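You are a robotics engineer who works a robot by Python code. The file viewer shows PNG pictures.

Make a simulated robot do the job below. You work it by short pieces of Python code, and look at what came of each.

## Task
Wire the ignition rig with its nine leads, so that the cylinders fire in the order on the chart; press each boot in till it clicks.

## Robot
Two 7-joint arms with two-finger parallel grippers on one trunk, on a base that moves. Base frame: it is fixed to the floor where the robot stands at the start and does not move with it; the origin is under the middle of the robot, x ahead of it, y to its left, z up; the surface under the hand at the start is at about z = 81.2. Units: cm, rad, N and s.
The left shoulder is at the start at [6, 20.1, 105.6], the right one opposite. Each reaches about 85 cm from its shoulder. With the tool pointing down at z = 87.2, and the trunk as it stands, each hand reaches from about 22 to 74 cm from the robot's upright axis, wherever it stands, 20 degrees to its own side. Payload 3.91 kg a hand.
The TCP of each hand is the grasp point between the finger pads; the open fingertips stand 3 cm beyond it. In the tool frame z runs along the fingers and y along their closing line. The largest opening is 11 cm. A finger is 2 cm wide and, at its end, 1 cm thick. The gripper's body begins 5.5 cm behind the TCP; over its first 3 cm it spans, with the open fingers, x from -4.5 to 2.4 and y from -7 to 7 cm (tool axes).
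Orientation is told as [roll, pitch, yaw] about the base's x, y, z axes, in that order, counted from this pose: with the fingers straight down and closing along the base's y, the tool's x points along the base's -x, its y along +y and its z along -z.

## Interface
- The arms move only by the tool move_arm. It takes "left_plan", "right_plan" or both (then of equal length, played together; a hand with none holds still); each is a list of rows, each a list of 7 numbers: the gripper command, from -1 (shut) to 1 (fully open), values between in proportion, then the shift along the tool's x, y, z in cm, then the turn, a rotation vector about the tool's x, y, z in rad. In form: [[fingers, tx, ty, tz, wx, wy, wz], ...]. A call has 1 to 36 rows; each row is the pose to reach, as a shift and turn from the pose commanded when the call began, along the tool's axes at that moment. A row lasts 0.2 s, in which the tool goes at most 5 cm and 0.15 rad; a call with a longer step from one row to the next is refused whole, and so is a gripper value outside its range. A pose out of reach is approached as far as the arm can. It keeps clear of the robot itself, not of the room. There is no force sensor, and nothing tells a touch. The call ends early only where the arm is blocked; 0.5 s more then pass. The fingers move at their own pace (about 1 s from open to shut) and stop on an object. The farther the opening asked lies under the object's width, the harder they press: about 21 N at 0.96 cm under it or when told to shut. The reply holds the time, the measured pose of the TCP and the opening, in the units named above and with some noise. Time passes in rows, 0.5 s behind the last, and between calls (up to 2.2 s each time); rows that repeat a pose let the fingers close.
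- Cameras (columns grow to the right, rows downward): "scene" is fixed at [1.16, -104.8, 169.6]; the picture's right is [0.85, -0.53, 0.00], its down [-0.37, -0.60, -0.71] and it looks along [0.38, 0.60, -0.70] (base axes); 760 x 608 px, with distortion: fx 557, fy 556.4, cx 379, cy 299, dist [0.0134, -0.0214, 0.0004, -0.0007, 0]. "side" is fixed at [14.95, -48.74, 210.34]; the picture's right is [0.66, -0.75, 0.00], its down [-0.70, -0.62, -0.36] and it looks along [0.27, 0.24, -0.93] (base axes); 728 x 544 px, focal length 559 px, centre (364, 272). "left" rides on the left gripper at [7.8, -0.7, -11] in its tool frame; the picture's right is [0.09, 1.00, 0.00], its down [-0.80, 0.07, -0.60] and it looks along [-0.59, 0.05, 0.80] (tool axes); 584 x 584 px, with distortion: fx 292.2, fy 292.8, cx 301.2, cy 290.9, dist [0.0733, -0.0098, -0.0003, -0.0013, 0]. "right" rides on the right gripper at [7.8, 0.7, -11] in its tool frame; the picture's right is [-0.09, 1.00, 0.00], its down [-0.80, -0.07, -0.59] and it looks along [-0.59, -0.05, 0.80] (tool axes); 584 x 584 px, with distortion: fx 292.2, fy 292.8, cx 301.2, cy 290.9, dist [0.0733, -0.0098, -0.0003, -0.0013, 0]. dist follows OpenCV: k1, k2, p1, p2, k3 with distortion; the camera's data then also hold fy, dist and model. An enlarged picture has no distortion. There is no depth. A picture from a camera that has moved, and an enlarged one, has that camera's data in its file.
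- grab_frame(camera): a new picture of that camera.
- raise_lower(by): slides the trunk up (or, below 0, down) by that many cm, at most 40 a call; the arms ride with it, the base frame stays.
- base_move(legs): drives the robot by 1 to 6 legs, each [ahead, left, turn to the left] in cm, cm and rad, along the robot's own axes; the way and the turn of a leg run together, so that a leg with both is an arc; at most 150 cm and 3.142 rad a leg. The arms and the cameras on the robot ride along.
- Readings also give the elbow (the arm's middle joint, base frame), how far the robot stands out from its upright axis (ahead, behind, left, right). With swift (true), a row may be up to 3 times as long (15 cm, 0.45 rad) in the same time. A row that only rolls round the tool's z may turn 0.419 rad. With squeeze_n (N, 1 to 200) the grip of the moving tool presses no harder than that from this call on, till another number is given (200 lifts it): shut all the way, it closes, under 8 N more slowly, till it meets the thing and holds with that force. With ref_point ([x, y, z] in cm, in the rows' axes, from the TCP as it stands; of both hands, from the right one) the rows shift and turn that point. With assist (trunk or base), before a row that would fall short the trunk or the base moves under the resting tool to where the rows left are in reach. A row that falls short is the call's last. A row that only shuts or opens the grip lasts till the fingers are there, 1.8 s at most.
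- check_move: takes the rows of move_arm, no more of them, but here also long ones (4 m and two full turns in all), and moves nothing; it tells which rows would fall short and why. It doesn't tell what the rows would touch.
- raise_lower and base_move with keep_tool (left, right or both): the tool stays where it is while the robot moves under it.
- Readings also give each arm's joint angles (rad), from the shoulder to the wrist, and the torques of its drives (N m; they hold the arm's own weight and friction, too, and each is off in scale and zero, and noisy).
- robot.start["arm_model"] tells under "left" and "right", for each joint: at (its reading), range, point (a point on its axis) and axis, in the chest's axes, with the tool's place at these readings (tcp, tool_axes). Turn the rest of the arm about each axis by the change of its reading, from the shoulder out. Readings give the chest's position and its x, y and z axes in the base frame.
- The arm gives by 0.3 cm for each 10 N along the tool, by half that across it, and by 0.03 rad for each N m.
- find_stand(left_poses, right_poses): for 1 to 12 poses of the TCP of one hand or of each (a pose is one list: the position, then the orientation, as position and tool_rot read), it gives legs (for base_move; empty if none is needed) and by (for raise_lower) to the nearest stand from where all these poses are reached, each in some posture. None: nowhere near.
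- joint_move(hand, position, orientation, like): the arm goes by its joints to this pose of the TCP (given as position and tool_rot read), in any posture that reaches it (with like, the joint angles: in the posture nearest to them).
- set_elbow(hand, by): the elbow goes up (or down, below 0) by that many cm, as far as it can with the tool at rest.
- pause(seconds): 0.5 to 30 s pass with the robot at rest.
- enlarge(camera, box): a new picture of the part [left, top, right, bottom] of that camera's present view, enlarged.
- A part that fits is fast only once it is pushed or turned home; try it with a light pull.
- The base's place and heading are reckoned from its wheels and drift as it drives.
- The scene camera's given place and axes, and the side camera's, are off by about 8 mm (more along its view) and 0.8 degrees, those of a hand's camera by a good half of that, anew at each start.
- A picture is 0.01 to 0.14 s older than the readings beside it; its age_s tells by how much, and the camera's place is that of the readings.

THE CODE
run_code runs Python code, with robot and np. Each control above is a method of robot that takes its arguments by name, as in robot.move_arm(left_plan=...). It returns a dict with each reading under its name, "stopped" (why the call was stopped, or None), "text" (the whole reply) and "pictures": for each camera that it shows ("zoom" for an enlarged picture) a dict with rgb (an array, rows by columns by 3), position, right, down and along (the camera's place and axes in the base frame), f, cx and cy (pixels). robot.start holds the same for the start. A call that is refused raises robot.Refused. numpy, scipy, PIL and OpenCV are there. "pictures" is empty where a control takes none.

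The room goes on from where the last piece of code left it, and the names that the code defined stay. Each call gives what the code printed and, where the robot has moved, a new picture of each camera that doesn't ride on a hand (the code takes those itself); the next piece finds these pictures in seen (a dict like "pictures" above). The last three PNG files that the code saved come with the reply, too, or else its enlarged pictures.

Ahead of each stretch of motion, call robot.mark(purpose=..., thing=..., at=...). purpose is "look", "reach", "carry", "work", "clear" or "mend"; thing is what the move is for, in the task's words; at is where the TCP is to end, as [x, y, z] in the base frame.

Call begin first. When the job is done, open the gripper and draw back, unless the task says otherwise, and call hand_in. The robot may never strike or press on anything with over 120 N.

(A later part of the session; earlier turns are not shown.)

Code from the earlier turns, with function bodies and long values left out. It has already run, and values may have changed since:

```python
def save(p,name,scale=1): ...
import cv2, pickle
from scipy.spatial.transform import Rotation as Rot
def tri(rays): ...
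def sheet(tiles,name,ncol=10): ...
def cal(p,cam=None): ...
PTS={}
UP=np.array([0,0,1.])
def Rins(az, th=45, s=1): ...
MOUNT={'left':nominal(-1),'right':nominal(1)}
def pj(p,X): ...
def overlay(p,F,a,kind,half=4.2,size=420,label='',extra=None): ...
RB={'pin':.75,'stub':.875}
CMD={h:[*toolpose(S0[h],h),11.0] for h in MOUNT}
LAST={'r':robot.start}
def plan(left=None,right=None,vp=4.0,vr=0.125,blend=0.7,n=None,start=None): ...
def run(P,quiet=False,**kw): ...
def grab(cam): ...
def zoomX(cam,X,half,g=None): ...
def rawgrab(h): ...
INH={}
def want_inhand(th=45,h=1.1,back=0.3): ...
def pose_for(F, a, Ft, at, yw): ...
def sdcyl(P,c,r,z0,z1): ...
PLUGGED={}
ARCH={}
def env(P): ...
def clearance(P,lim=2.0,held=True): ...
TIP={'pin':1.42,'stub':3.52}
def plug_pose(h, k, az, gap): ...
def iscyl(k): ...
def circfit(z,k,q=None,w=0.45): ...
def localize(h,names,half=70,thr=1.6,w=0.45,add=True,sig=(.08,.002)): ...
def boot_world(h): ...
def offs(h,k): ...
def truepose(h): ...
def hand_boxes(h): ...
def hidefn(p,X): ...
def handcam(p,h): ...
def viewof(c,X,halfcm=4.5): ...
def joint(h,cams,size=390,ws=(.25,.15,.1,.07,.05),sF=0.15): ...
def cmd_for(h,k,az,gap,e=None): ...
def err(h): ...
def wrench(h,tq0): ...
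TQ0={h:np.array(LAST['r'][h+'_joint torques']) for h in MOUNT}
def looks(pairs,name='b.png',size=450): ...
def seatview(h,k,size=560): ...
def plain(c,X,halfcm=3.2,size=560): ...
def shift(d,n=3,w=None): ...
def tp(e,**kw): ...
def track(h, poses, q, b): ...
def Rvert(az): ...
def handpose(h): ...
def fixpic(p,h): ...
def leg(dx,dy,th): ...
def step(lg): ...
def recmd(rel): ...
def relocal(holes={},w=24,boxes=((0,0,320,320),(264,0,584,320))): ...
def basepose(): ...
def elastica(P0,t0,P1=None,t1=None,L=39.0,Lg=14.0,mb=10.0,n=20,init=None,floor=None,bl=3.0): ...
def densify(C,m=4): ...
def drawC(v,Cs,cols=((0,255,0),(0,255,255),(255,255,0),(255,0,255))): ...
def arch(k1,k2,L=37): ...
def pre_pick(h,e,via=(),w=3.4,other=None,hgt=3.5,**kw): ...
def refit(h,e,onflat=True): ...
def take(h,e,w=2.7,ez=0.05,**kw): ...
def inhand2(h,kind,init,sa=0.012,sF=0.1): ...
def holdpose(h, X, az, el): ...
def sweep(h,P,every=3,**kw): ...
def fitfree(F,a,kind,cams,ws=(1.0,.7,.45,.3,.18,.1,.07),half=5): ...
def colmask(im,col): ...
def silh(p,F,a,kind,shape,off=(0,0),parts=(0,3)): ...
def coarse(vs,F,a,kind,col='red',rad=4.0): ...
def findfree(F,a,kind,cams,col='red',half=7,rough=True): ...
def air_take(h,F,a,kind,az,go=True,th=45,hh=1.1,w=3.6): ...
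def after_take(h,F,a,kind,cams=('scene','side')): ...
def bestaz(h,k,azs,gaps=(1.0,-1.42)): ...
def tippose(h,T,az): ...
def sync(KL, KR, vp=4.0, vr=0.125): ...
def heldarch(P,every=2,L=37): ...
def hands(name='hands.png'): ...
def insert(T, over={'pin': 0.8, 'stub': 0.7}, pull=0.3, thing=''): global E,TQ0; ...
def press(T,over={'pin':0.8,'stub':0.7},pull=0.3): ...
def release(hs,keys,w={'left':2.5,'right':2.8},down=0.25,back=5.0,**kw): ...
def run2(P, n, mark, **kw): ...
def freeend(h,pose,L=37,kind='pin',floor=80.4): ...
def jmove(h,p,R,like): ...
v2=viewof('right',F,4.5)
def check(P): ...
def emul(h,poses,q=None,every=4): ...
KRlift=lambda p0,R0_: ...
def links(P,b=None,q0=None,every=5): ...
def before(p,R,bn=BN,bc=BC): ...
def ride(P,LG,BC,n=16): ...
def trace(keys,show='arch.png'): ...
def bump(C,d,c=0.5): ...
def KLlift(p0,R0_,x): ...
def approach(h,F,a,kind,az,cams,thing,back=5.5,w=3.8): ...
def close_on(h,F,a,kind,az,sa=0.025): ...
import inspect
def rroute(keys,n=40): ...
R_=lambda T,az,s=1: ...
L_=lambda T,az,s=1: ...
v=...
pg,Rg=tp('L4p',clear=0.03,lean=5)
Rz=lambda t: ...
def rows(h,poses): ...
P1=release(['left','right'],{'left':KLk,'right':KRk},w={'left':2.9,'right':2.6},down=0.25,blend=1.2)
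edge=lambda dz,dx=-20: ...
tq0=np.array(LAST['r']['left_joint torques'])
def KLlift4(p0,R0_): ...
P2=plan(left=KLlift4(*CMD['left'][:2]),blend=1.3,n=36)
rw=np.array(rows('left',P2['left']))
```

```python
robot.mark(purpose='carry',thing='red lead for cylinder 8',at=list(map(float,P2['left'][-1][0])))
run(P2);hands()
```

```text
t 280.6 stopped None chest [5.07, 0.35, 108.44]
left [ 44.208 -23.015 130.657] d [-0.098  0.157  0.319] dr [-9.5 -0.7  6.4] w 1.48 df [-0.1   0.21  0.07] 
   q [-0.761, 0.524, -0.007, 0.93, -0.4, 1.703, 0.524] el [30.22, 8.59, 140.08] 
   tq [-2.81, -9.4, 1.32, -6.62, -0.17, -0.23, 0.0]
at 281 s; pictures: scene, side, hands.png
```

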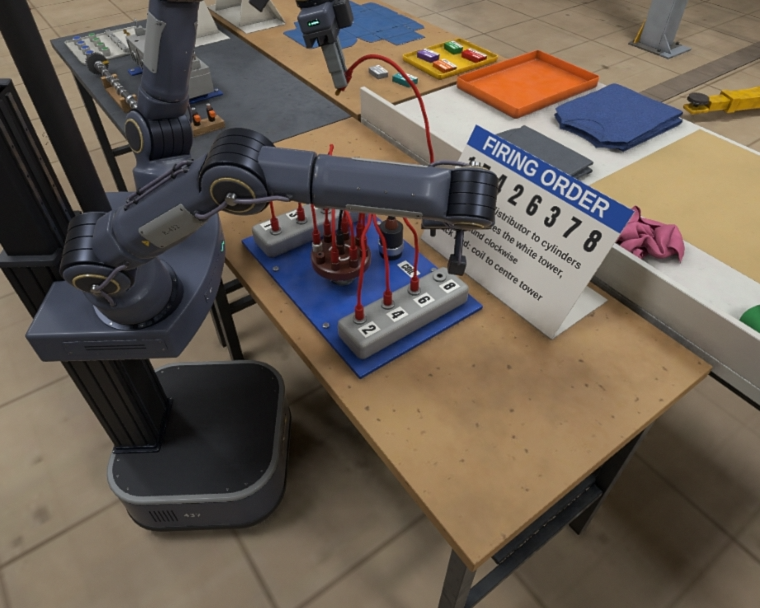

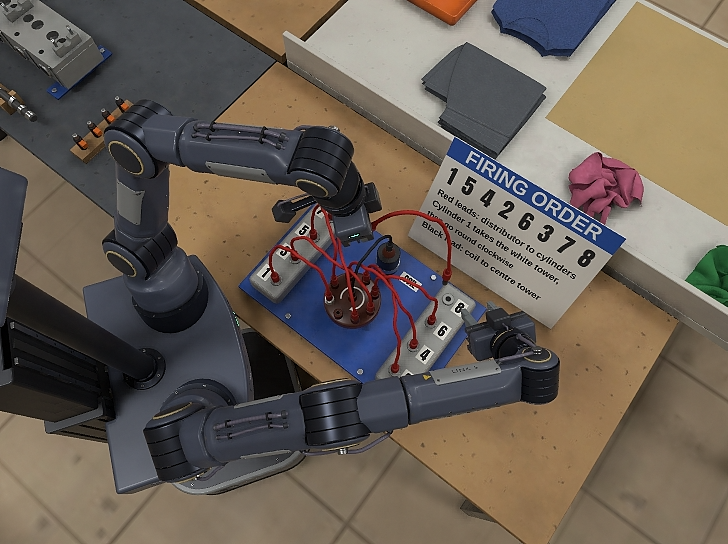

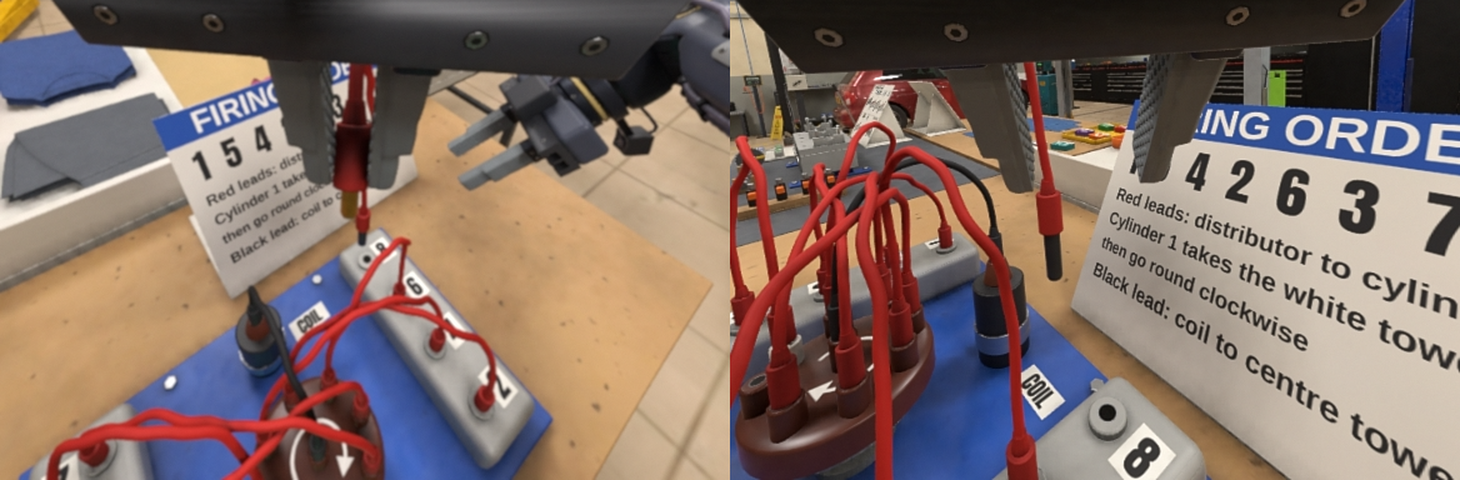

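```python
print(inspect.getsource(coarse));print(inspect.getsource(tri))
Fh,ah,Ch=freeend('left',CMD['left'],kind='stub',L=36);print(Fh,ah)
F,a,tl=findfree(Fh+[0,0,0.8],ah,'stub',['right','left','side'],half=6);sheet(tl,'b.png',3)
```

```text
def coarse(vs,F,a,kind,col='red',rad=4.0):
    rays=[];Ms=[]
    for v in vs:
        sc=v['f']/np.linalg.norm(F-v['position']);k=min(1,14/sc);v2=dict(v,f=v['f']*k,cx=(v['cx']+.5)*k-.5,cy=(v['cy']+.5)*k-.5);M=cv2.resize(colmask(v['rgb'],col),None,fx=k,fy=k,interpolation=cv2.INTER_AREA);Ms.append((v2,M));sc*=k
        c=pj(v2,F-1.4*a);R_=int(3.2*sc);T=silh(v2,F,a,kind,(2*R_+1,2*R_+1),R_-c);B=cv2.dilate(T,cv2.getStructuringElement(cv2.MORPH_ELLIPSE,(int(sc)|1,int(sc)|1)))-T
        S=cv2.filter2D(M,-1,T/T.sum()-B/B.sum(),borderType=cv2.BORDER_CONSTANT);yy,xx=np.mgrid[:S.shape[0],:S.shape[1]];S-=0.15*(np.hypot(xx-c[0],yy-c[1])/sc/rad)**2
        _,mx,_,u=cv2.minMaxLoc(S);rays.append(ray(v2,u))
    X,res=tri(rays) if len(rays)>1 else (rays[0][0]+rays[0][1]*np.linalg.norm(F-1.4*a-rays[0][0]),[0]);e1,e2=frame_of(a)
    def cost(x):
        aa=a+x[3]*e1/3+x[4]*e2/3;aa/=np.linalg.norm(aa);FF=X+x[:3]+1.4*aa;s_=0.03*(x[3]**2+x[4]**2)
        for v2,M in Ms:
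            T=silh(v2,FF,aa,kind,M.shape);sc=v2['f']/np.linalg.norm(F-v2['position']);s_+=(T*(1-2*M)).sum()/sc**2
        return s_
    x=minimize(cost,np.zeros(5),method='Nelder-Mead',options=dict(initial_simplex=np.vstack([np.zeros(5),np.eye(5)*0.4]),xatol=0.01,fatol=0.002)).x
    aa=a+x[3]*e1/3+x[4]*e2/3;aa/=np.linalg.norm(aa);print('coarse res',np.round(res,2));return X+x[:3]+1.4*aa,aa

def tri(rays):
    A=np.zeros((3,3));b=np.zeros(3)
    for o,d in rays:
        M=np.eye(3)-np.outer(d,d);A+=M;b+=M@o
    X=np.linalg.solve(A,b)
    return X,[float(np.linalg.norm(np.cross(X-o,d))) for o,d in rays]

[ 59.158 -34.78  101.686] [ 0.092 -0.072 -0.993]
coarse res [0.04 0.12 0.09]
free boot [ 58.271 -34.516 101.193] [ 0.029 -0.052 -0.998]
at 283 s; pictures: b.png
```

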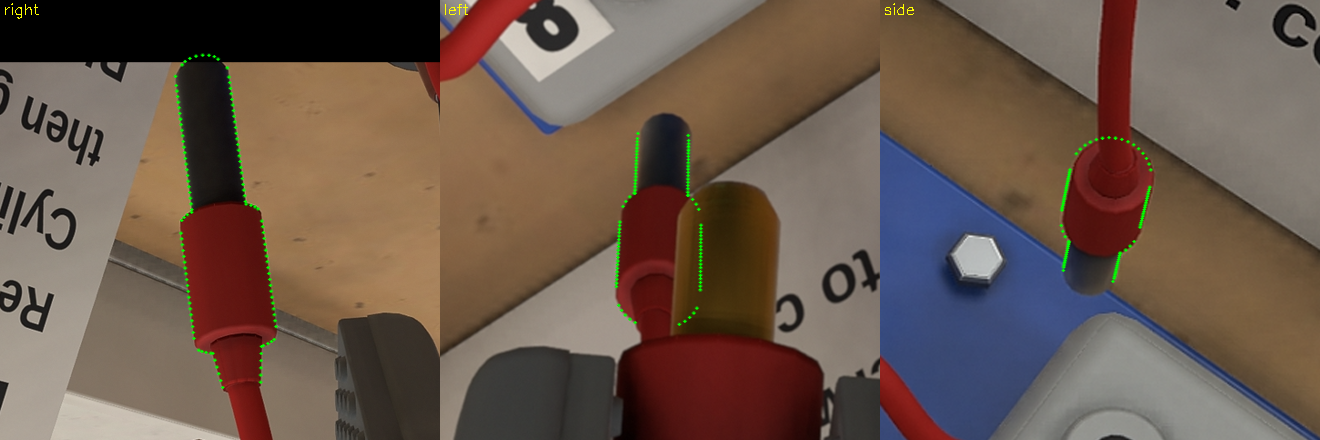

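```python
for az in(60,66,72):
    pg,Rg=pose_for(F,a,*want_inhand(h=1.0),Rins(az)[:,1])
    P=plan(right=[(pg-Rg[:,2]*5.5,Rg,3.8),(pg,Rg,2.8)],vp=3.2);print(az);clearance(P,held=False,lim=5);links(P)
v=cal(rawgrab('right'));v2=cal(rawgrab('left'))
save(np.hstack([drawC(v,[ARCH[k][::3] for k in('2','4','6')]),drawC(v2,[ARCH[k][::3] for k in('2','4','6')])])[::-1,::-1].copy(),'b.png',1.3)
```

```text
60
right 5 rows; near: {('finger', 'cable 6'): (2.5, 3), ('body', 'cable 6'): (3.0, 4)}
   right 0 [-0.05  0.91 -0.26  0.76 -2.51 -1.52  1.44] 0.0 elbow [ 20. -39. 128.]
   right 4 [-0.19  0.96 -0.25  0.95 -2.5  -1.26  1.39] 0.0 elbow [ 22. -35. 128.]
arm axes apart (24.8, 4) links near {}
66
right 5 rows; near: {('finger', 'cable 6'): (2.7, 3), ('body', 'cable 6'): (3.6, 4)}
   right 0 [-0.05  0.94 -0.25  0.71 -2.51 -1.55  1.43] 0.0 elbow [ 21. -39. 128.]
   right 4 [-0.18  1.02 -0.26  0.83 -2.51 -1.38  1.35] 0.0 elbow [ 24. -35. 127.]
arm axes apart (24.9, 4) links near {}
72
right 5 rows; near: {('finger', 'cable 6'): (2.8, 3), ('body', 'cable 6'): (4.2, 4)}
   right 0 [-0.04  0.96 -0.25  0.66 -2.51 -1.59  1.42] 0.0 elbow [ 21. -39. 127.]
   right 4 [-0.17  1.09 -0.27  0.69 -2.51 -1.51  1.32] 0.0 elbow [ 25. -35. 125.]
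arm axes apart (25.3, 4) links near {}
Traceback (most recent call last):
  File "code141", line 4, in <module>
    v=cal(rawgrab('right'));v2=cal(rawgrab('left'))
  File "code8", line 10, in cal
    cam=cam or p['cam'];q=dict(p)
               ~^^^^^^^
KeyError: 'cam'
at 283 s; pictures: none, as the robot has not moved
```

```python
F1,a1,F2,a2=approach('right',F,a,'stub',64,['side'],'stub boot of the lead for cylinder 8',w=4.0)
```

```text
4 rows: every row is in reach
right 4 rows; near: {}
t 285.1 stopped None chest [5.09, 0.37, 108.44]
right [ 55.406 -39.282 108.603] d [-0.154  0.006  0.211] dr [ 0.7 -0.1 -1.7] w 4.01 df [-0.09 -0.04 -0.21] 
   q [-0.147, 0.946, -0.264, 0.791, -2.524, -1.461, 1.393] el [22.45, -35.98, 128.37] 
   tq [-4.82, -18.69, 1.26, -6.22, 1.11, -0.05, 0.01]
own [ 58.371 -34.622 101.325] [ 0.041 -0.045 -0.998]
all [ 58.324 -34.704 101.373] [ 0.042 -0.042 -0.998]
at 285 s; pictures: scene, side, b.png
```

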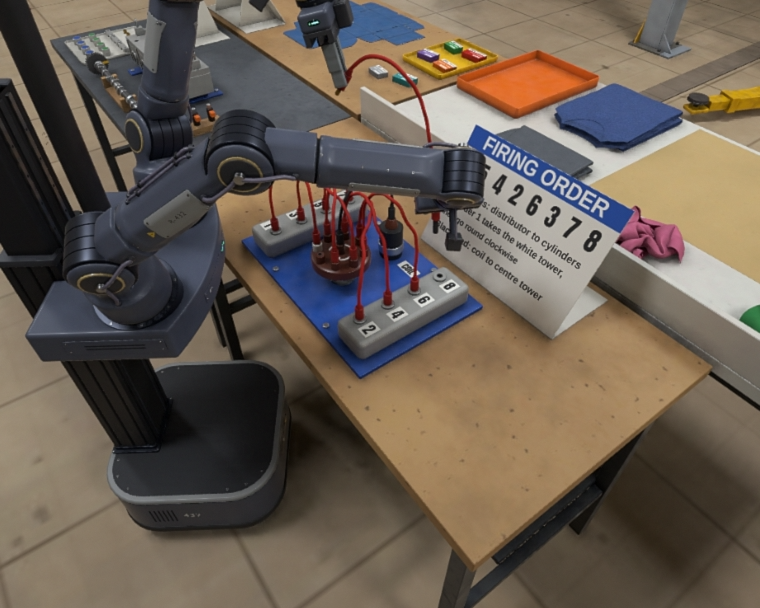

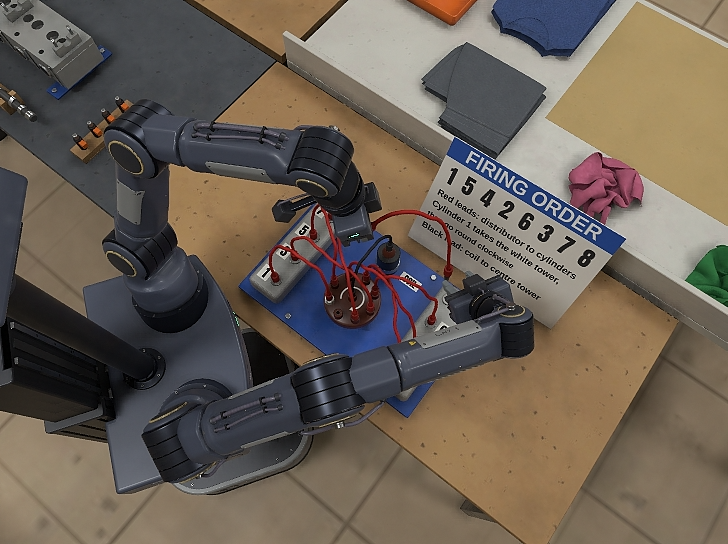

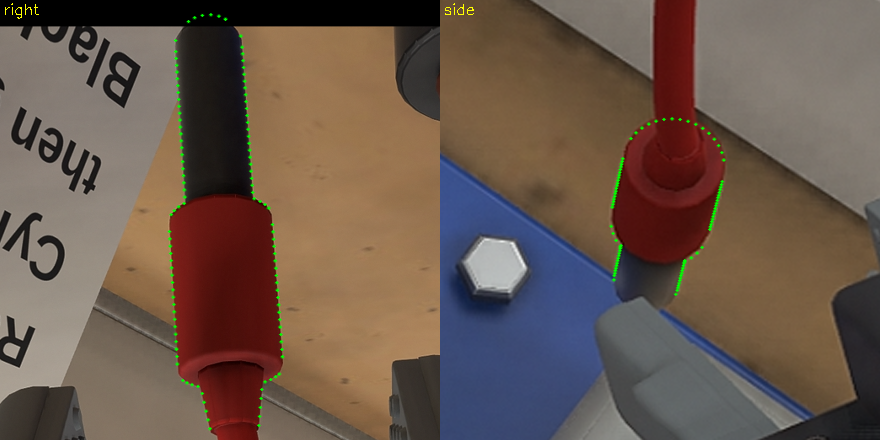

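```python
close_on('right',F1+[0,0.02,-0.05],a1,'stub',64)
```

```text
right 6 rows; near: {}
t 287.2 stopped None chest [5.09, 0.37, 108.44]
right [ 57.351 -36.11  104.422] d [-0.246  0.     0.194] dr [ 1.1  6.1 -2.9] w 1.66 df [ 0.15 -0.09 -0.1 ] 
   q [-0.183, 1.002, -0.258, 0.859, -2.494, -1.339, 1.36] el [23.77, -34.64, 127.36] 
   tq [-4.91, -19.17, 1.32, -5.92, 1.08, -0.12, 0.02]
right in hand F [0.941 0.006 3.445] a [ 0.702 -0.002  0.713] tilt 45.4 off-axis -0.12 along -0.01
at 287 s; pictures: scene, side, b.png
```

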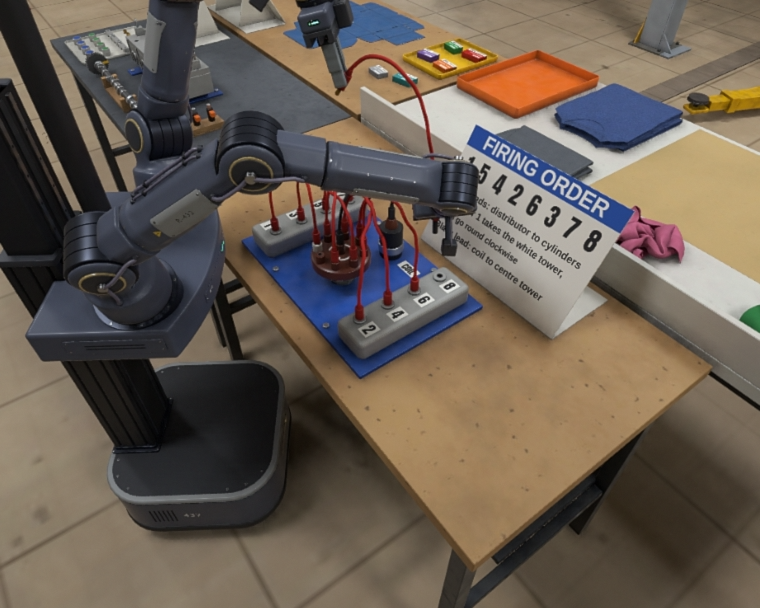

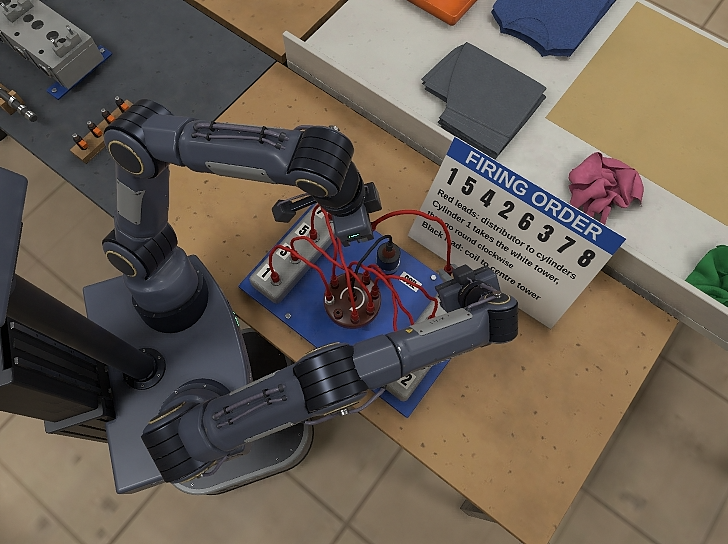

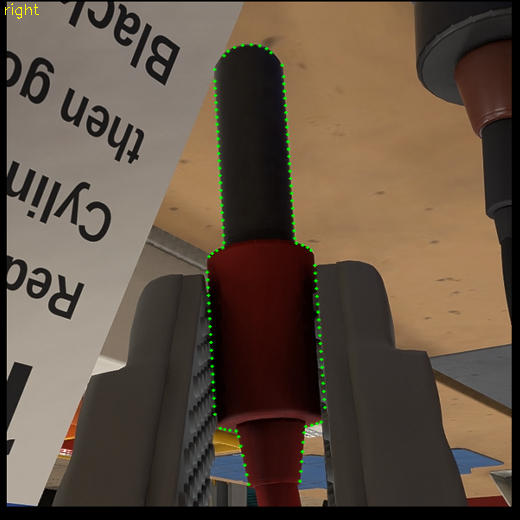

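```python
t2=joint('left',['scene'],sF=0.1);sheet(t2,'b.png',2)
AZ={'left':-5,'right':73}
KL=[L_([40,-21,112],-16),L_([38.2,-20.7,100],-7,.8),(*plug_pose('left','t8',-5,3.5),0,.55),(*plug_pose('left','t8',-5,0.9),0,.35)]
KR=[R_([59.0,-36,95],69),R_([59.3,-36.8,91.8],73,.8),R_([59.15,-36.9,89.5],73,.55),(*plug_pose('right','c8',73,1.0),0,.35)]
P4=plan(**sync(KL,KR),blend=1.0,n=19);print(check(P4));clearance(P4,lim=2.5);Q4=links(P4,every=3);heldarch(P4,L=36)
```

```text
left joint: dF [ 0.072 -0.045 -0.109] in hand [ 0.631 -0.015  3.662] [ 0.718 -0.012  0.696] tilt 44.1
19 rows: every row is in reach
True
left 19 rows; near: {('finger', 'cable 1'): (1.8, 18), ('finger', 'cable 7'): (1.7, 15), ('finger', 'boot t1'): (1.3, 18), ('finger', 'boot t7'): (1.3, 18), ('held', 'towers'): (0.9, 18)}
right 19 rows; near: {('body', 'cable 6'): (1.9, 18), ('held', 'bank'): (1.5, 18)}
hands apart 20.3 boot gap [29. 29. 28. 28. 28. 28. 28. 28. 28. 27. 27. 27. 27. 27. 26. 26. 26. 26. 26.]
   left 0 [-0.78  0.5  -0.01  1.02 -0.42  1.63  0.57] 0.0 elbow [ 30.   9. 140.]
   right 0 [-0.17  1.01 -0.25  0.85 -2.49 -1.35  1.35] 0.0 elbow [ 24. -36. 127.]
   left 3 [-0.93  0.35 -0.07  1.49 -0.64  1.3   0.98] 0.0 elbow [ 27.  13. 141.]
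   right 3 [-0.15  1.08 -0.25  0.75 -2.5  -1.42  1.35] 0.0 elbow [ 25. -36. 125.]
   left 6 [-1.1   0.35 -0.13  1.82 -0.94  1.15  1.52] 0.0 elbow [ 25.  13. 142.]
   right 6 [-0.12  1.16 -0.24  0.63 -2.5  -1.5   1.36] 0.0 elbow [ 26. -37. 122.]
   left 9 [-1.16  0.49 -0.16  1.96 -1.06  1.09  1.9 ] 0.0 elbow [ 24.   9. 141.]
   right 9 [-0.09  1.23 -0.24  0.52 -2.51 -1.56  1.34] 0.0 elbow [ 27. -37. 120.]
   left 12 [-1.17  0.66 -0.19  2.01 -1.1   1.01  2.15] 0.0 elbow [ 22.   3. 140.]
   right 12 [-0.07  1.3  -0.23  0.44 -2.51 -1.6   1.32] 0.0 elbow [ 27. -37. 118.]
   left 15 [-1.17  0.8  -0.22  2.03 -1.17  0.93  2.31] 0.0 elbow [ 22.  -1. 138.]
   right 15 [-0.05  1.32 -0.23  0.45 -2.51 -1.57  1.29] 0.0 elbow [ 28. -38. 117.]
   left 18 [-1.17  0.87 -0.23  2.04 -1.21  0.88  2.4 ] 0.0 elbow [ 21.  -3. 137.]
   right 18 [-0.05  1.34 -0.23  0.46 -2.51 -1.55  1.27] 0.0 elbow [ 28. -38. 116.]
arm axes apart (12.6, 15) links near {}
[(0, 131, {}), (2, 128, {}), (4, 125, {}), (6, 122, {}), (8, 118, {}), (10, 115, {}), (12, 111, {}), (14, 109, {'cable 6': 1.0}), (16, 107, {'cable 6': -0.2, 'cable 4': 1.1}), (18, 106, {'cable 2': 1.4, 'cable 6': 0.5, 'cable 4': 0.1}), (18, 106, {'cable 2': 1.4, 'cable 6': 0.5, 'cable 4': 0.1})]
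at 287 s; pictures: scene, side, b.png
```

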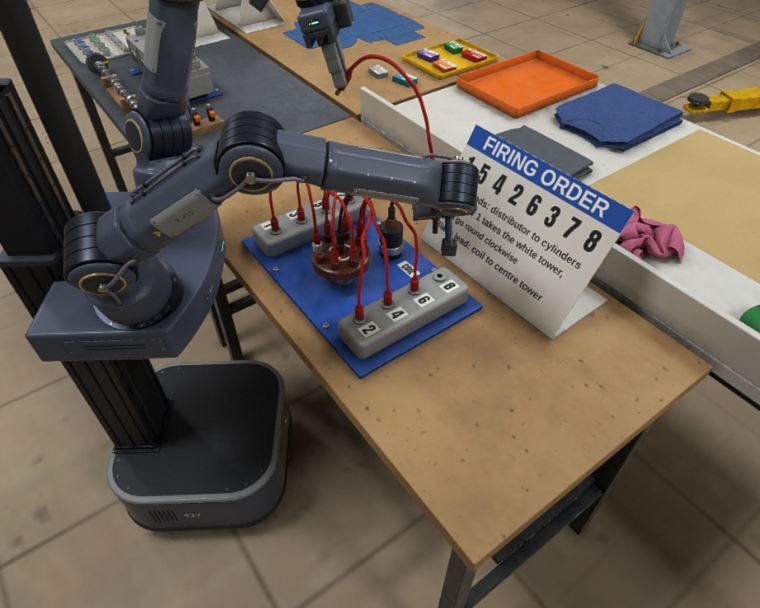

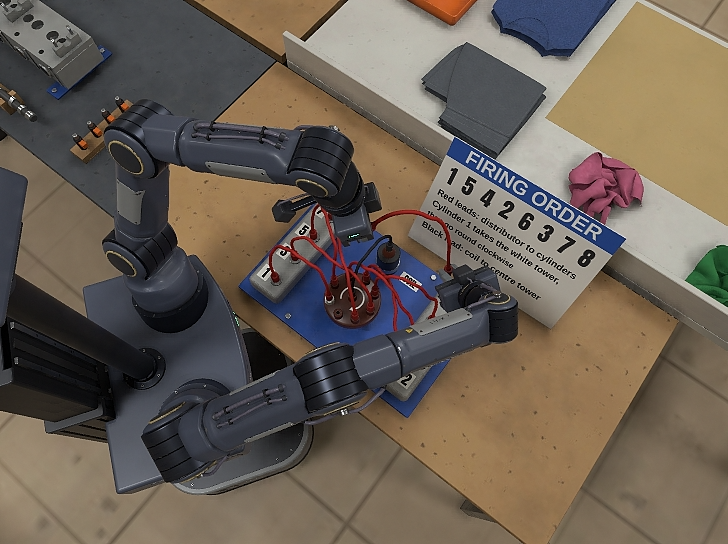

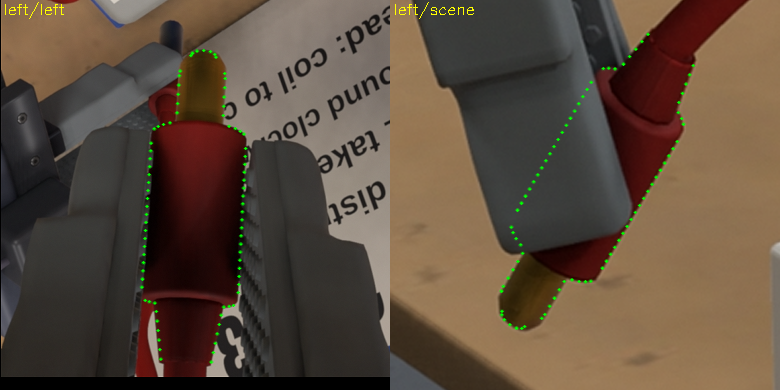

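```python
AZ={'left':-12,'right':73}
KL=[L_([40,-21,112],-20),L_([38.3,-20.7,100],-13,.8),(*plug_pose('left','t8',-12,3.5),0,.55),(*plug_pose('left','t8',-12,0.9),0,.35)]
P4=plan(**sync(KL,KR),blend=1.0,n=19);assert check(P4);clearance(P4,lim=2.5);Q4=links(P4,every=9)
robot.mark(purpose='carry',thing='red lead for cylinder 8',at=list(map(float,P4['left'][-1][0])))
run(P4);hands()
```

```text
19 rows: every row is in reach
left 19 rows; near: {('finger', 'cable 1'): (1.7, 18), ('finger', 'cable 7'): (1.8, 15), ('finger', 'boot t1'): (1.3, 18), ('finger', 'boot t7'): (1.4, 18), ('held', 'towers'): (0.9, 18)}
right 19 rows; near: {('body', 'cable 6'): (1.9, 18), ('held', 'bank'): (1.5, 18)}
hands apart 20.3 boot gap [29. 29. 28. 28. 28. 28. 28. 28. 28. 27. 27. 27. 27. 27. 26. 26. 26. 26. 26.]
   left 0 [-0.78  0.49 -0.01  1.03 -0.42  1.63  0.57] 0.0 elbow [ 30.   9. 140.]
   right 0 [-0.17  1.01 -0.25  0.85 -2.49 -1.35  1.35] 0.0 elbow [ 24. -36. 127.]
   left 9 [-1.15  0.46 -0.15  2.01 -1.1   1.02  1.88] 0.0 elbow [ 24.  10. 141.]
   right 9 [-0.09  1.24 -0.23  0.51 -2.51 -1.57  1.34] 0.0 elbow [ 27. -37. 120.]
   left 18 [-1.16  0.83 -0.23  2.11 -1.35  0.81  2.42] 0.0 elbow [ 22.  -2. 138.]
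   right 18 [-0.05  1.34 -0.23  0.46 -2.51 -1.55  1.27] 0.0 elbow [ 28. -38. 116.]
arm axes apart (14.4, 16) links near {}
t 291.4 stopped None chest [5.07, 0.37, 108.59]
left [ 36.586 -20.268  96.2  ] d [-0.072 -0.007  0.247] dr [-0.3 -9.5  2.1] w 1.48 df [0.03 0.13 0.02] 
   q [-1.141, 0.829, -0.215, 2.115, -1.367, 0.831, 2.435] el [22.12, -1.79, 137.59] 
   tq [-1.91, -9.98, -0.4, -2.81, -0.37, 0.6, 0.05]
right [ 58.436 -38.643  94.861] d [-0.168 -0.059  0.118] dr [-1.3  2.9  1.7] w 1.66 df [ 0.06 -0.02 -0.28] 
   q [-0.063, 1.349, -0.302, 0.445, -2.45, -1.571, 1.267] el [28.7, -36.65, 116.23] 
   tq [-5.58, -22.24, 0.93, -5.69, 1.15, -0.15, 0.02]
at 292 s; pictures: scene, side, hands.png
```

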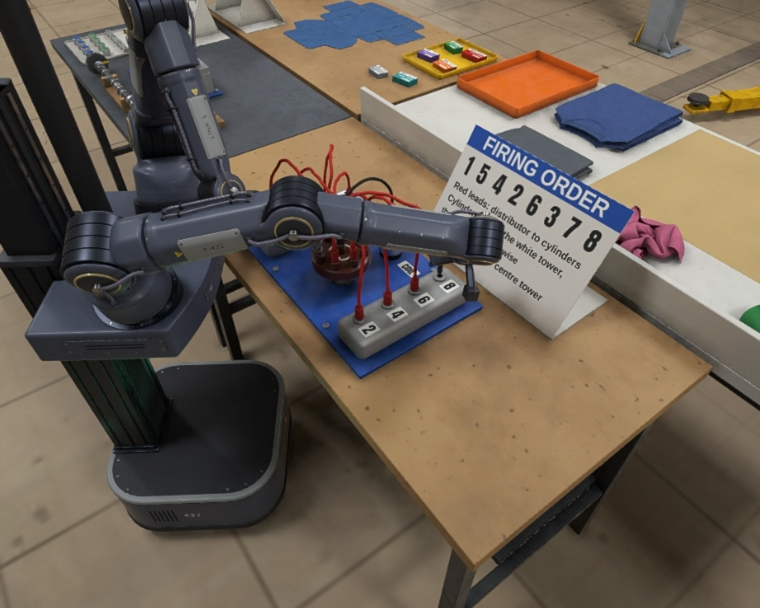

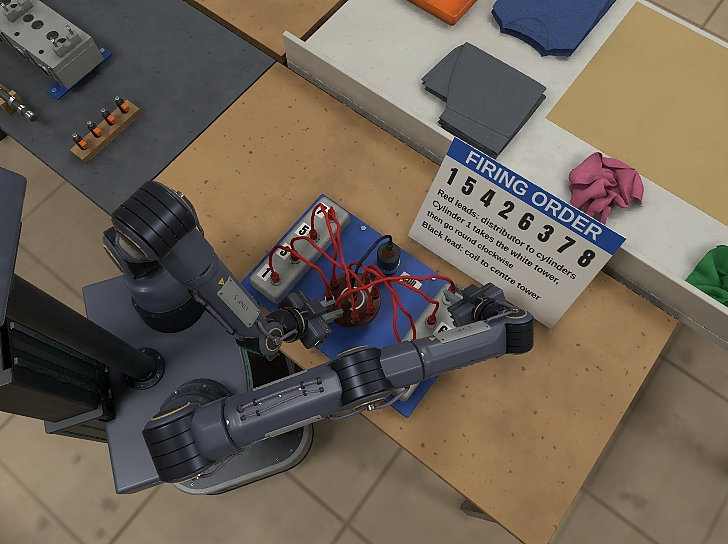

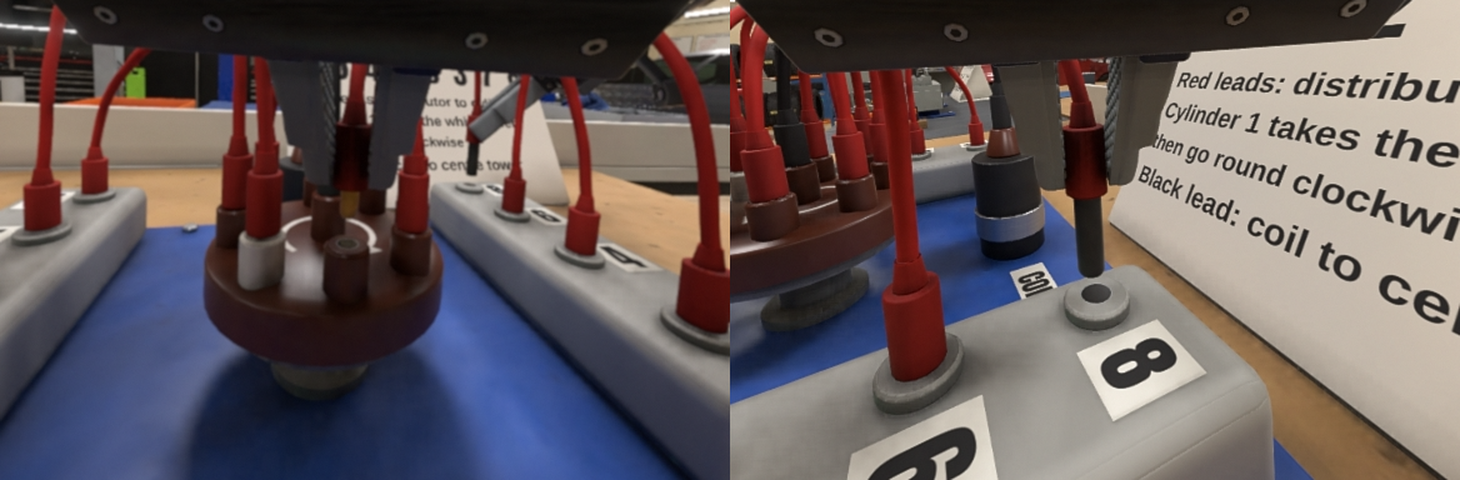

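```python
tl=localize('left',['t8','c8'],add=False,sig=(.12,.002))
tl+=localize('right',['c8'],add=False,sig=(.12,.002))
sheet(tl,'a.png',3)
t2=joint('left',[])+joint('right',['left','scene'])
offs('left','t8');offs('right','c8')
F_,a_,k_=boot_world('left')
for c in ('scene','side','right'):
    v=viewof(c,F_,4.3)
    if v is not None: t2.append(overlay(v,F_,a_,k_,size=390,half=4.0,label='left/'+c))
sheet(t2,'b.png',4)
```

```text
left localized: shift [0.026 0.015 0.056] rot [-0.3  0.4 -0.3] res {'t8': 0.002, 'c8': 0.001}
right localized: shift [ 0.017 -0.024 -0.025] rot [-0.1  0.1  0. ] res {'c8': 0.0}
left joint: dF [-0.101  0.035  0.033] in hand [ 0.68  -0.001  3.562] [ 0.725 -0.002  0.688] tilt 43.5
right joint: dF [ 0.026  0.077 -0.024] in hand [0.899 0.004 3.519] [ 0.704 -0.001  0.71 ] tilt 45.2
left t8 tip-hole [-0.118  0.064  1.256] axis [ 0.001  0.012 -1.   ]
right c8 tip-hole [-0.153 -0.026  1.066] axis [-0.004 -0.005 -1.   ]
at 292 s; pictures: a.png, b.png
```

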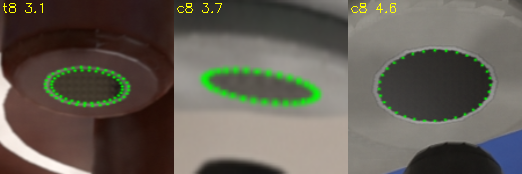

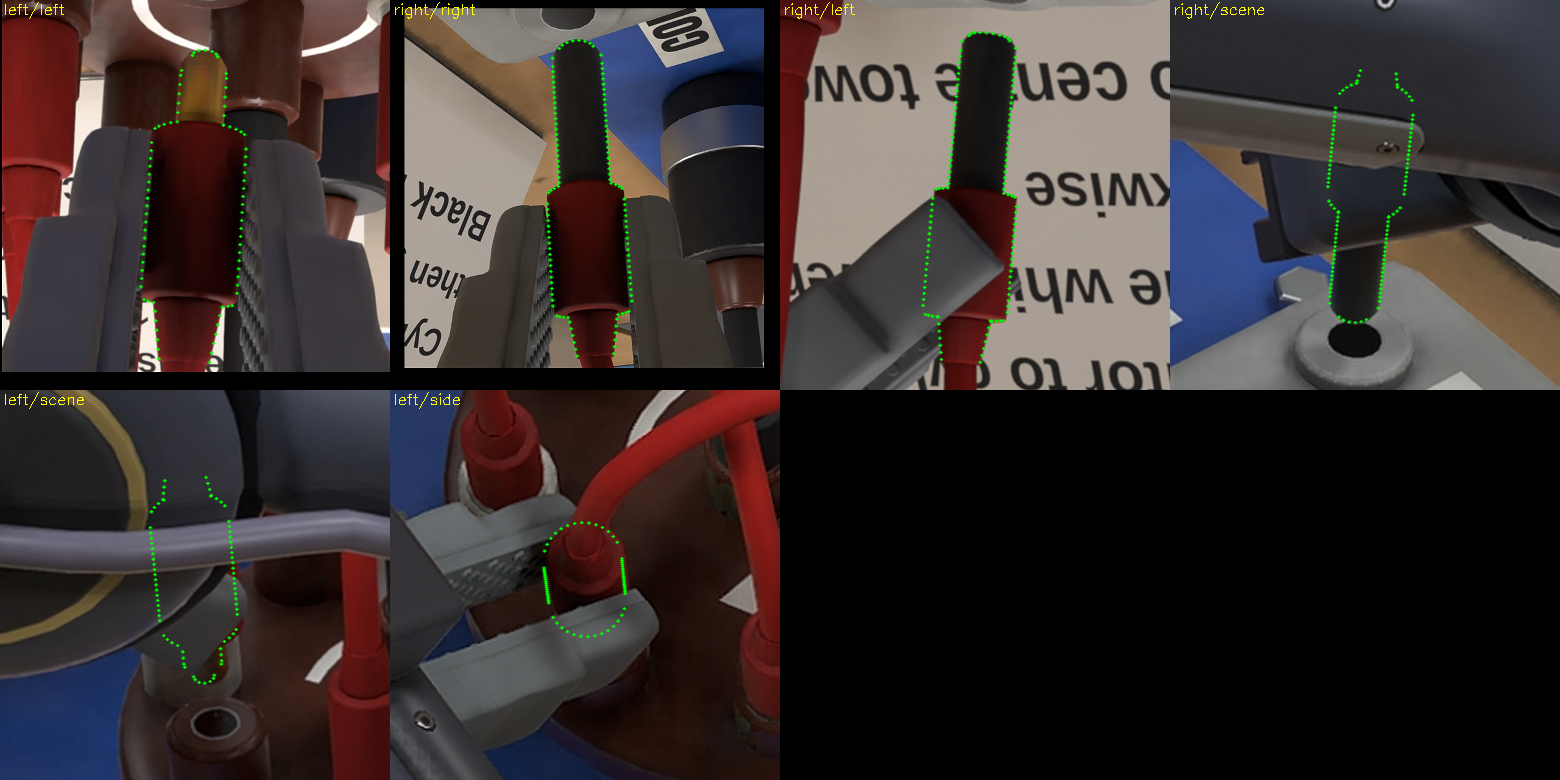

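```python
pt,R=truepose('left')
cands=[INH['left'][:2],(np.array([0.631,-0.015,3.662]),np.array([0.718,-0.012,0.696]))]
v=viewof('scene',PTS['t8']+UP*1.5,2.2);tl=[]
for Fi,ai in cands: tl.append(overlay(v,pt+R@Fi,R@ai,'pin',size=600,half=2.6))
im=v['rgb'];tl.append(cv2.resize((255*(im/255.)**0.7).astype(np.uint8),(600,600)))
sheet(tl,'b.png',3)
c,s_,t,d=circfit(zoomX('scene',PTS['t8'],20),'t8',w=0.3);print(c,s_,d)
```

```text
[377.72  304.283] 3.573261990074169 [0.009 0.006]
at 292 s; pictures: b.png
```

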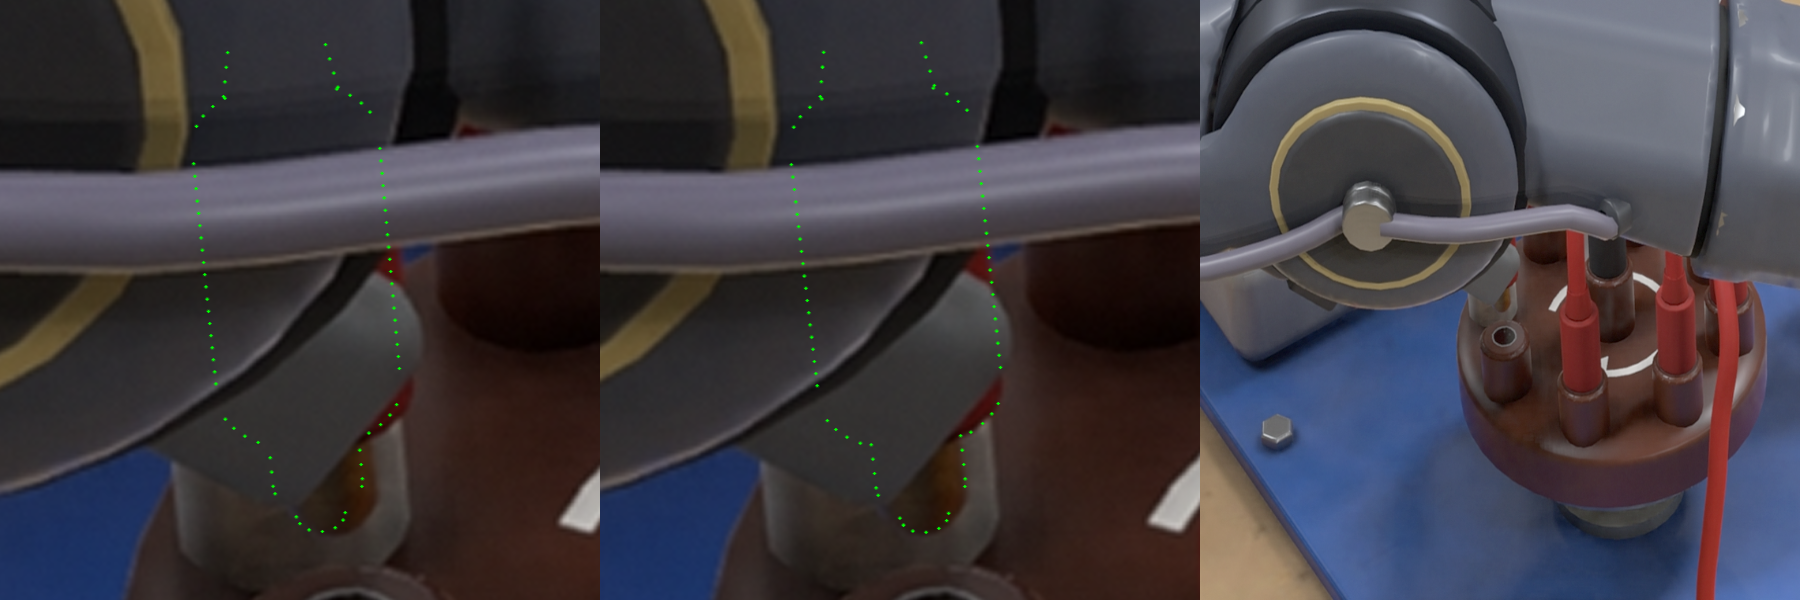

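```python
ai=np.array([0.716,-0.008,0.698]);INH['left']=(np.array([0.63,-0.01,3.675]),ai/np.linalg.norm(ai),'pin')
offs('left','t8');offs('right','c8')
ok=insert({'left':'t8','right':'c8'},over={'pin':0.8,'stub':0.75},pull=0.25,thing='boots of the lead for cylinder 8');print(ok)
```

```text
left t8 tip-hole [0.011 0.02  1.215] axis [ 0.013  0.004 -1.   ]
right c8 tip-hole [-0.153 -0.026  1.066] axis [-0.004 -0.005 -1.   ]
left t8 tip-hole [-0.094 -0.011 -0.569] axis [-0.001 -0.003 -1.   ]
right c8 tip-hole [-0.025 -0.006 -1.276] axis [ 0.006  0.003 -1.   ]
entered {'left': array([0.796, 1.234, 3.871]), 'right': array([2.166, 0.114, 3.11 ])}
left t8 tip-hole [ 0.015  0.004 -1.542] axis [ 0.012 -0.01  -1.   ]
right c8 tip-hole [-0.036  0.086 -3.646] axis [ 0.009  0.007 -1.   ]
pressed {'left': array([ 1.576,  2.999, 20.556]), 'right': array([ 0.18 , -0.047, 17.174])}
left t8 tip-hole [-0.048 -0.045 -1.441] axis [-0.018  0.001 -1.   ]
right c8 tip-hole [-0.053  0.048 -3.627] axis [ 0.001  0.002 -1.   ]
pulled {'left': array([  1.895,  -0.946, -11.399]), 'right': array([ 1.074,  1.76 , -2.973])}
True
at 296 s; pictures: scene, side, b.png
```

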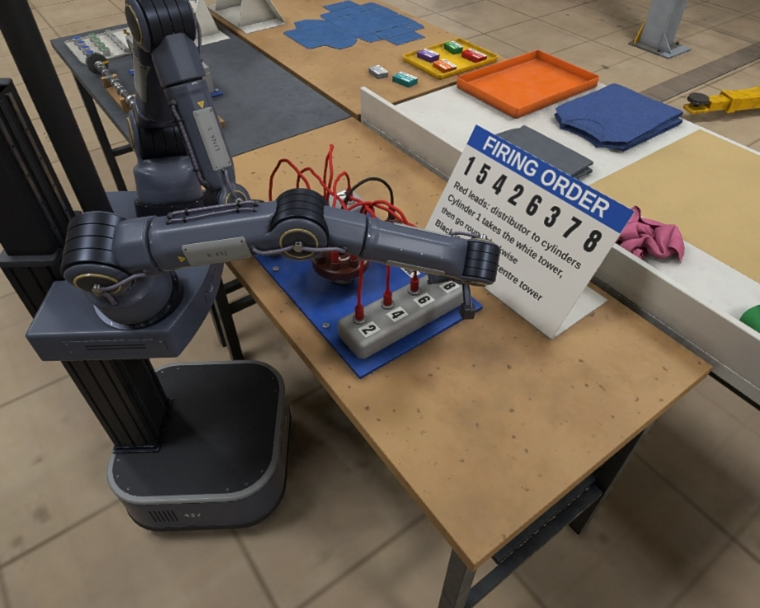

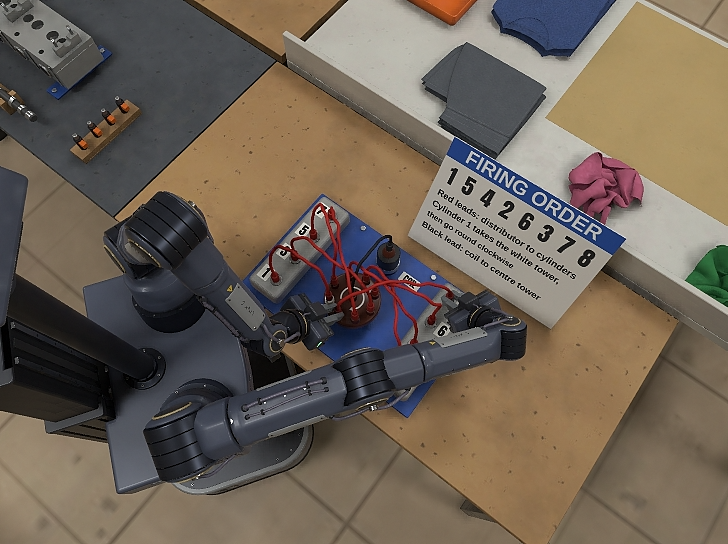

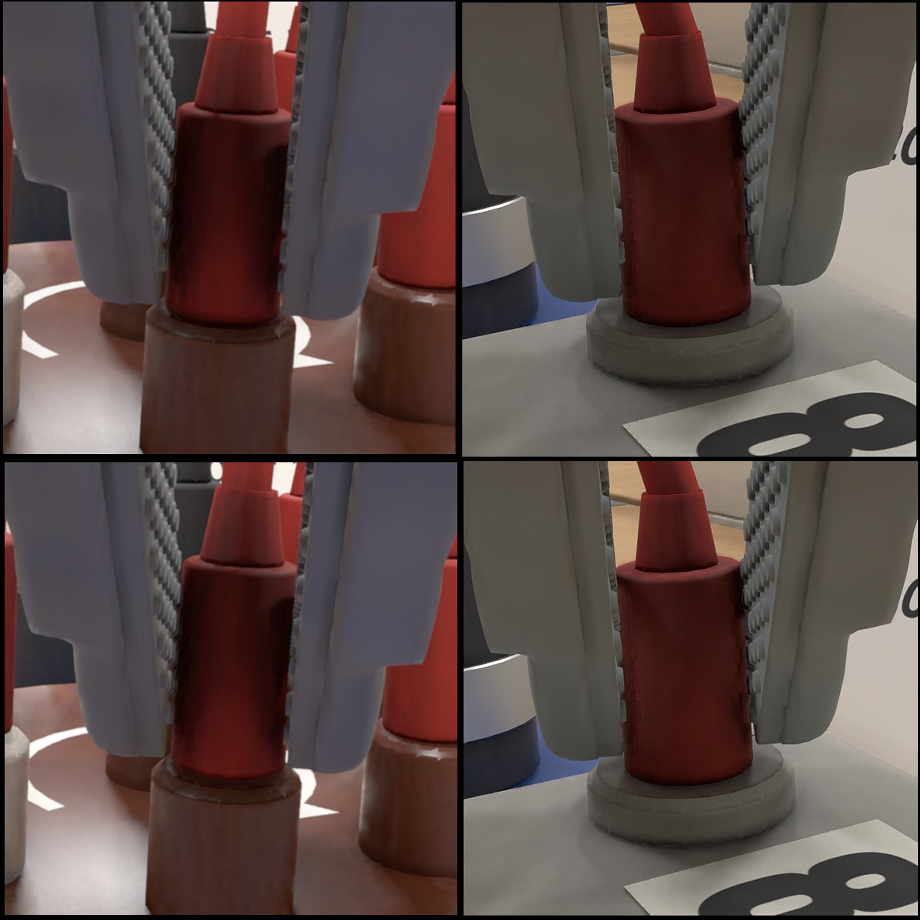

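```python
robot.mark(purpose='work',thing='stub boot of the lead for cylinder 8',at=list(map(float,CMD['right'][0]+UP*0.3)))
run(shift({'right':UP*0.3,'left':-UP*0.25}),quiet=True)
print({h:wrench(h,TQ0[h]) for h in('left','right')});offs('right','c8');offs('left','t8')
sheet([plain('left',PTS['t8']+UP,size=460),plain('right',PTS['c8']+UP,size=460)],'b.png',2)
PLUGGED.update(t8=1,c8=1);ARCH['8']=arch('t8','c8',L=36)
```

```text
{'left': array([-0.081,  1.502, -1.381]), 'right': array([ 0.818, -0.676, -9.631])}
right c8 tip-hole [-0.125  0.069 -3.188] axis [ 0.    -0.004 -1.   ]
left t8 tip-hole [-0.016  0.003 -1.391] axis [-0.006 -0.001 -1.   ]
at 297 s; pictures: scene, side, b.png
```

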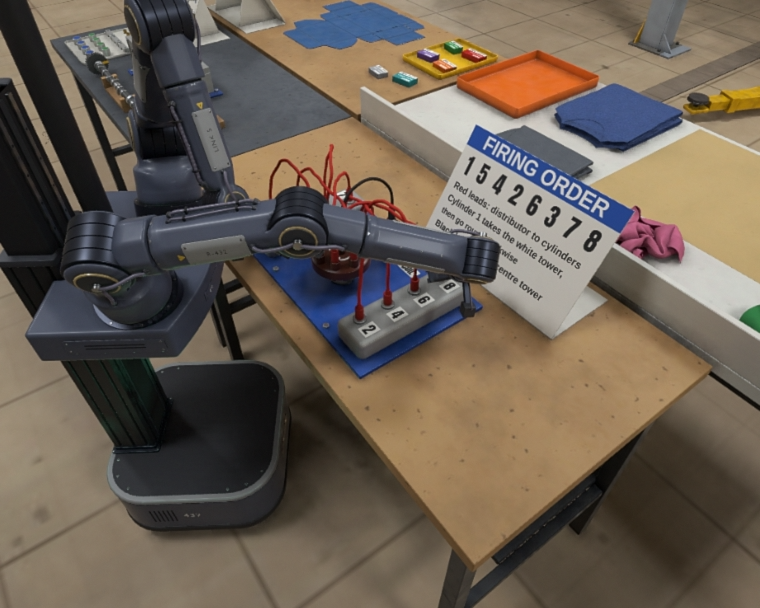

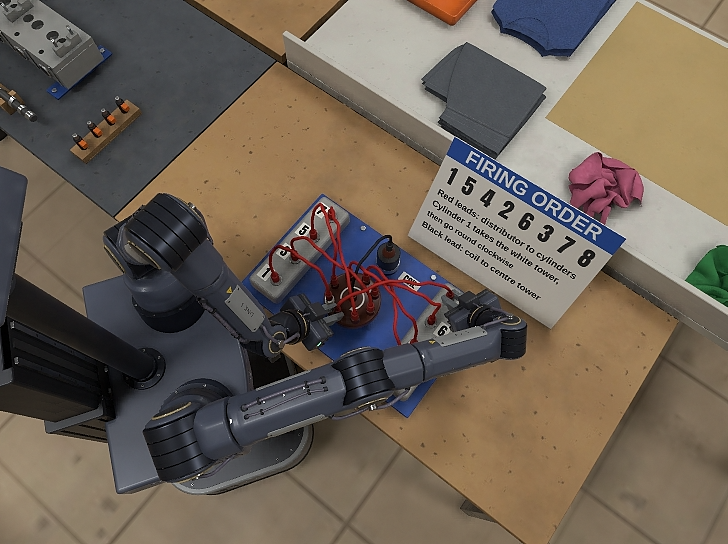

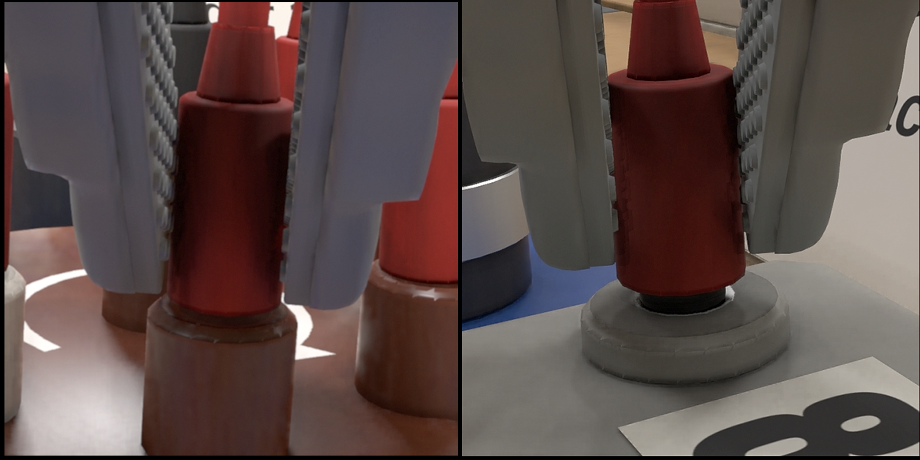

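```python
print(TIP,RB)
def seats(cam,ks,size=300,half=2.2):
    tl=[];g=grab(cam) if cam in MOUNT else None
    for k in ks:
        X=PTS[k]+UP*0.6;v=viewof(cam,X,half+0.4)
        if v is None: print(k,'not in view');continue
        u=pj(v,X);sc=v['f']/np.linalg.norm(X-np.array(v['position']));r=half*sc
        M=np.array([[size/2/r,0,size/2-u[0]*size/2/r],[0,size/2/r,size/2-u[1]*size/2/r]])
        im=cv2.warpAffine(v['rgb'],M,(size,size),flags=cv2.INTER_CUBIC)
        if cam in MOUNT: im=im[::-1,::-1].copy()
        im=(255*(im/255.)**0.8).astype(np.uint8);cv2.putText(im,cam[:2]+' '+k,(4,18),0,0.6,(255,255,0),2);tl.append(im)
    return tl
tl=seats('left',['t8','t1','t7','t5','tc','c1','c3','c2','c4','c6'])+seats('right',['c8','c6','t3','t6','t2','coil','c7','c5'])
sheet(tl,'b.png',6)
```

```text
{'pin': 1.42, 'stub': 3.6} {'pin': 0.79, 'stub': 0.89}
c1 not in view
c3 not in view
t3 not in view
at 297 s; pictures: b.png
```

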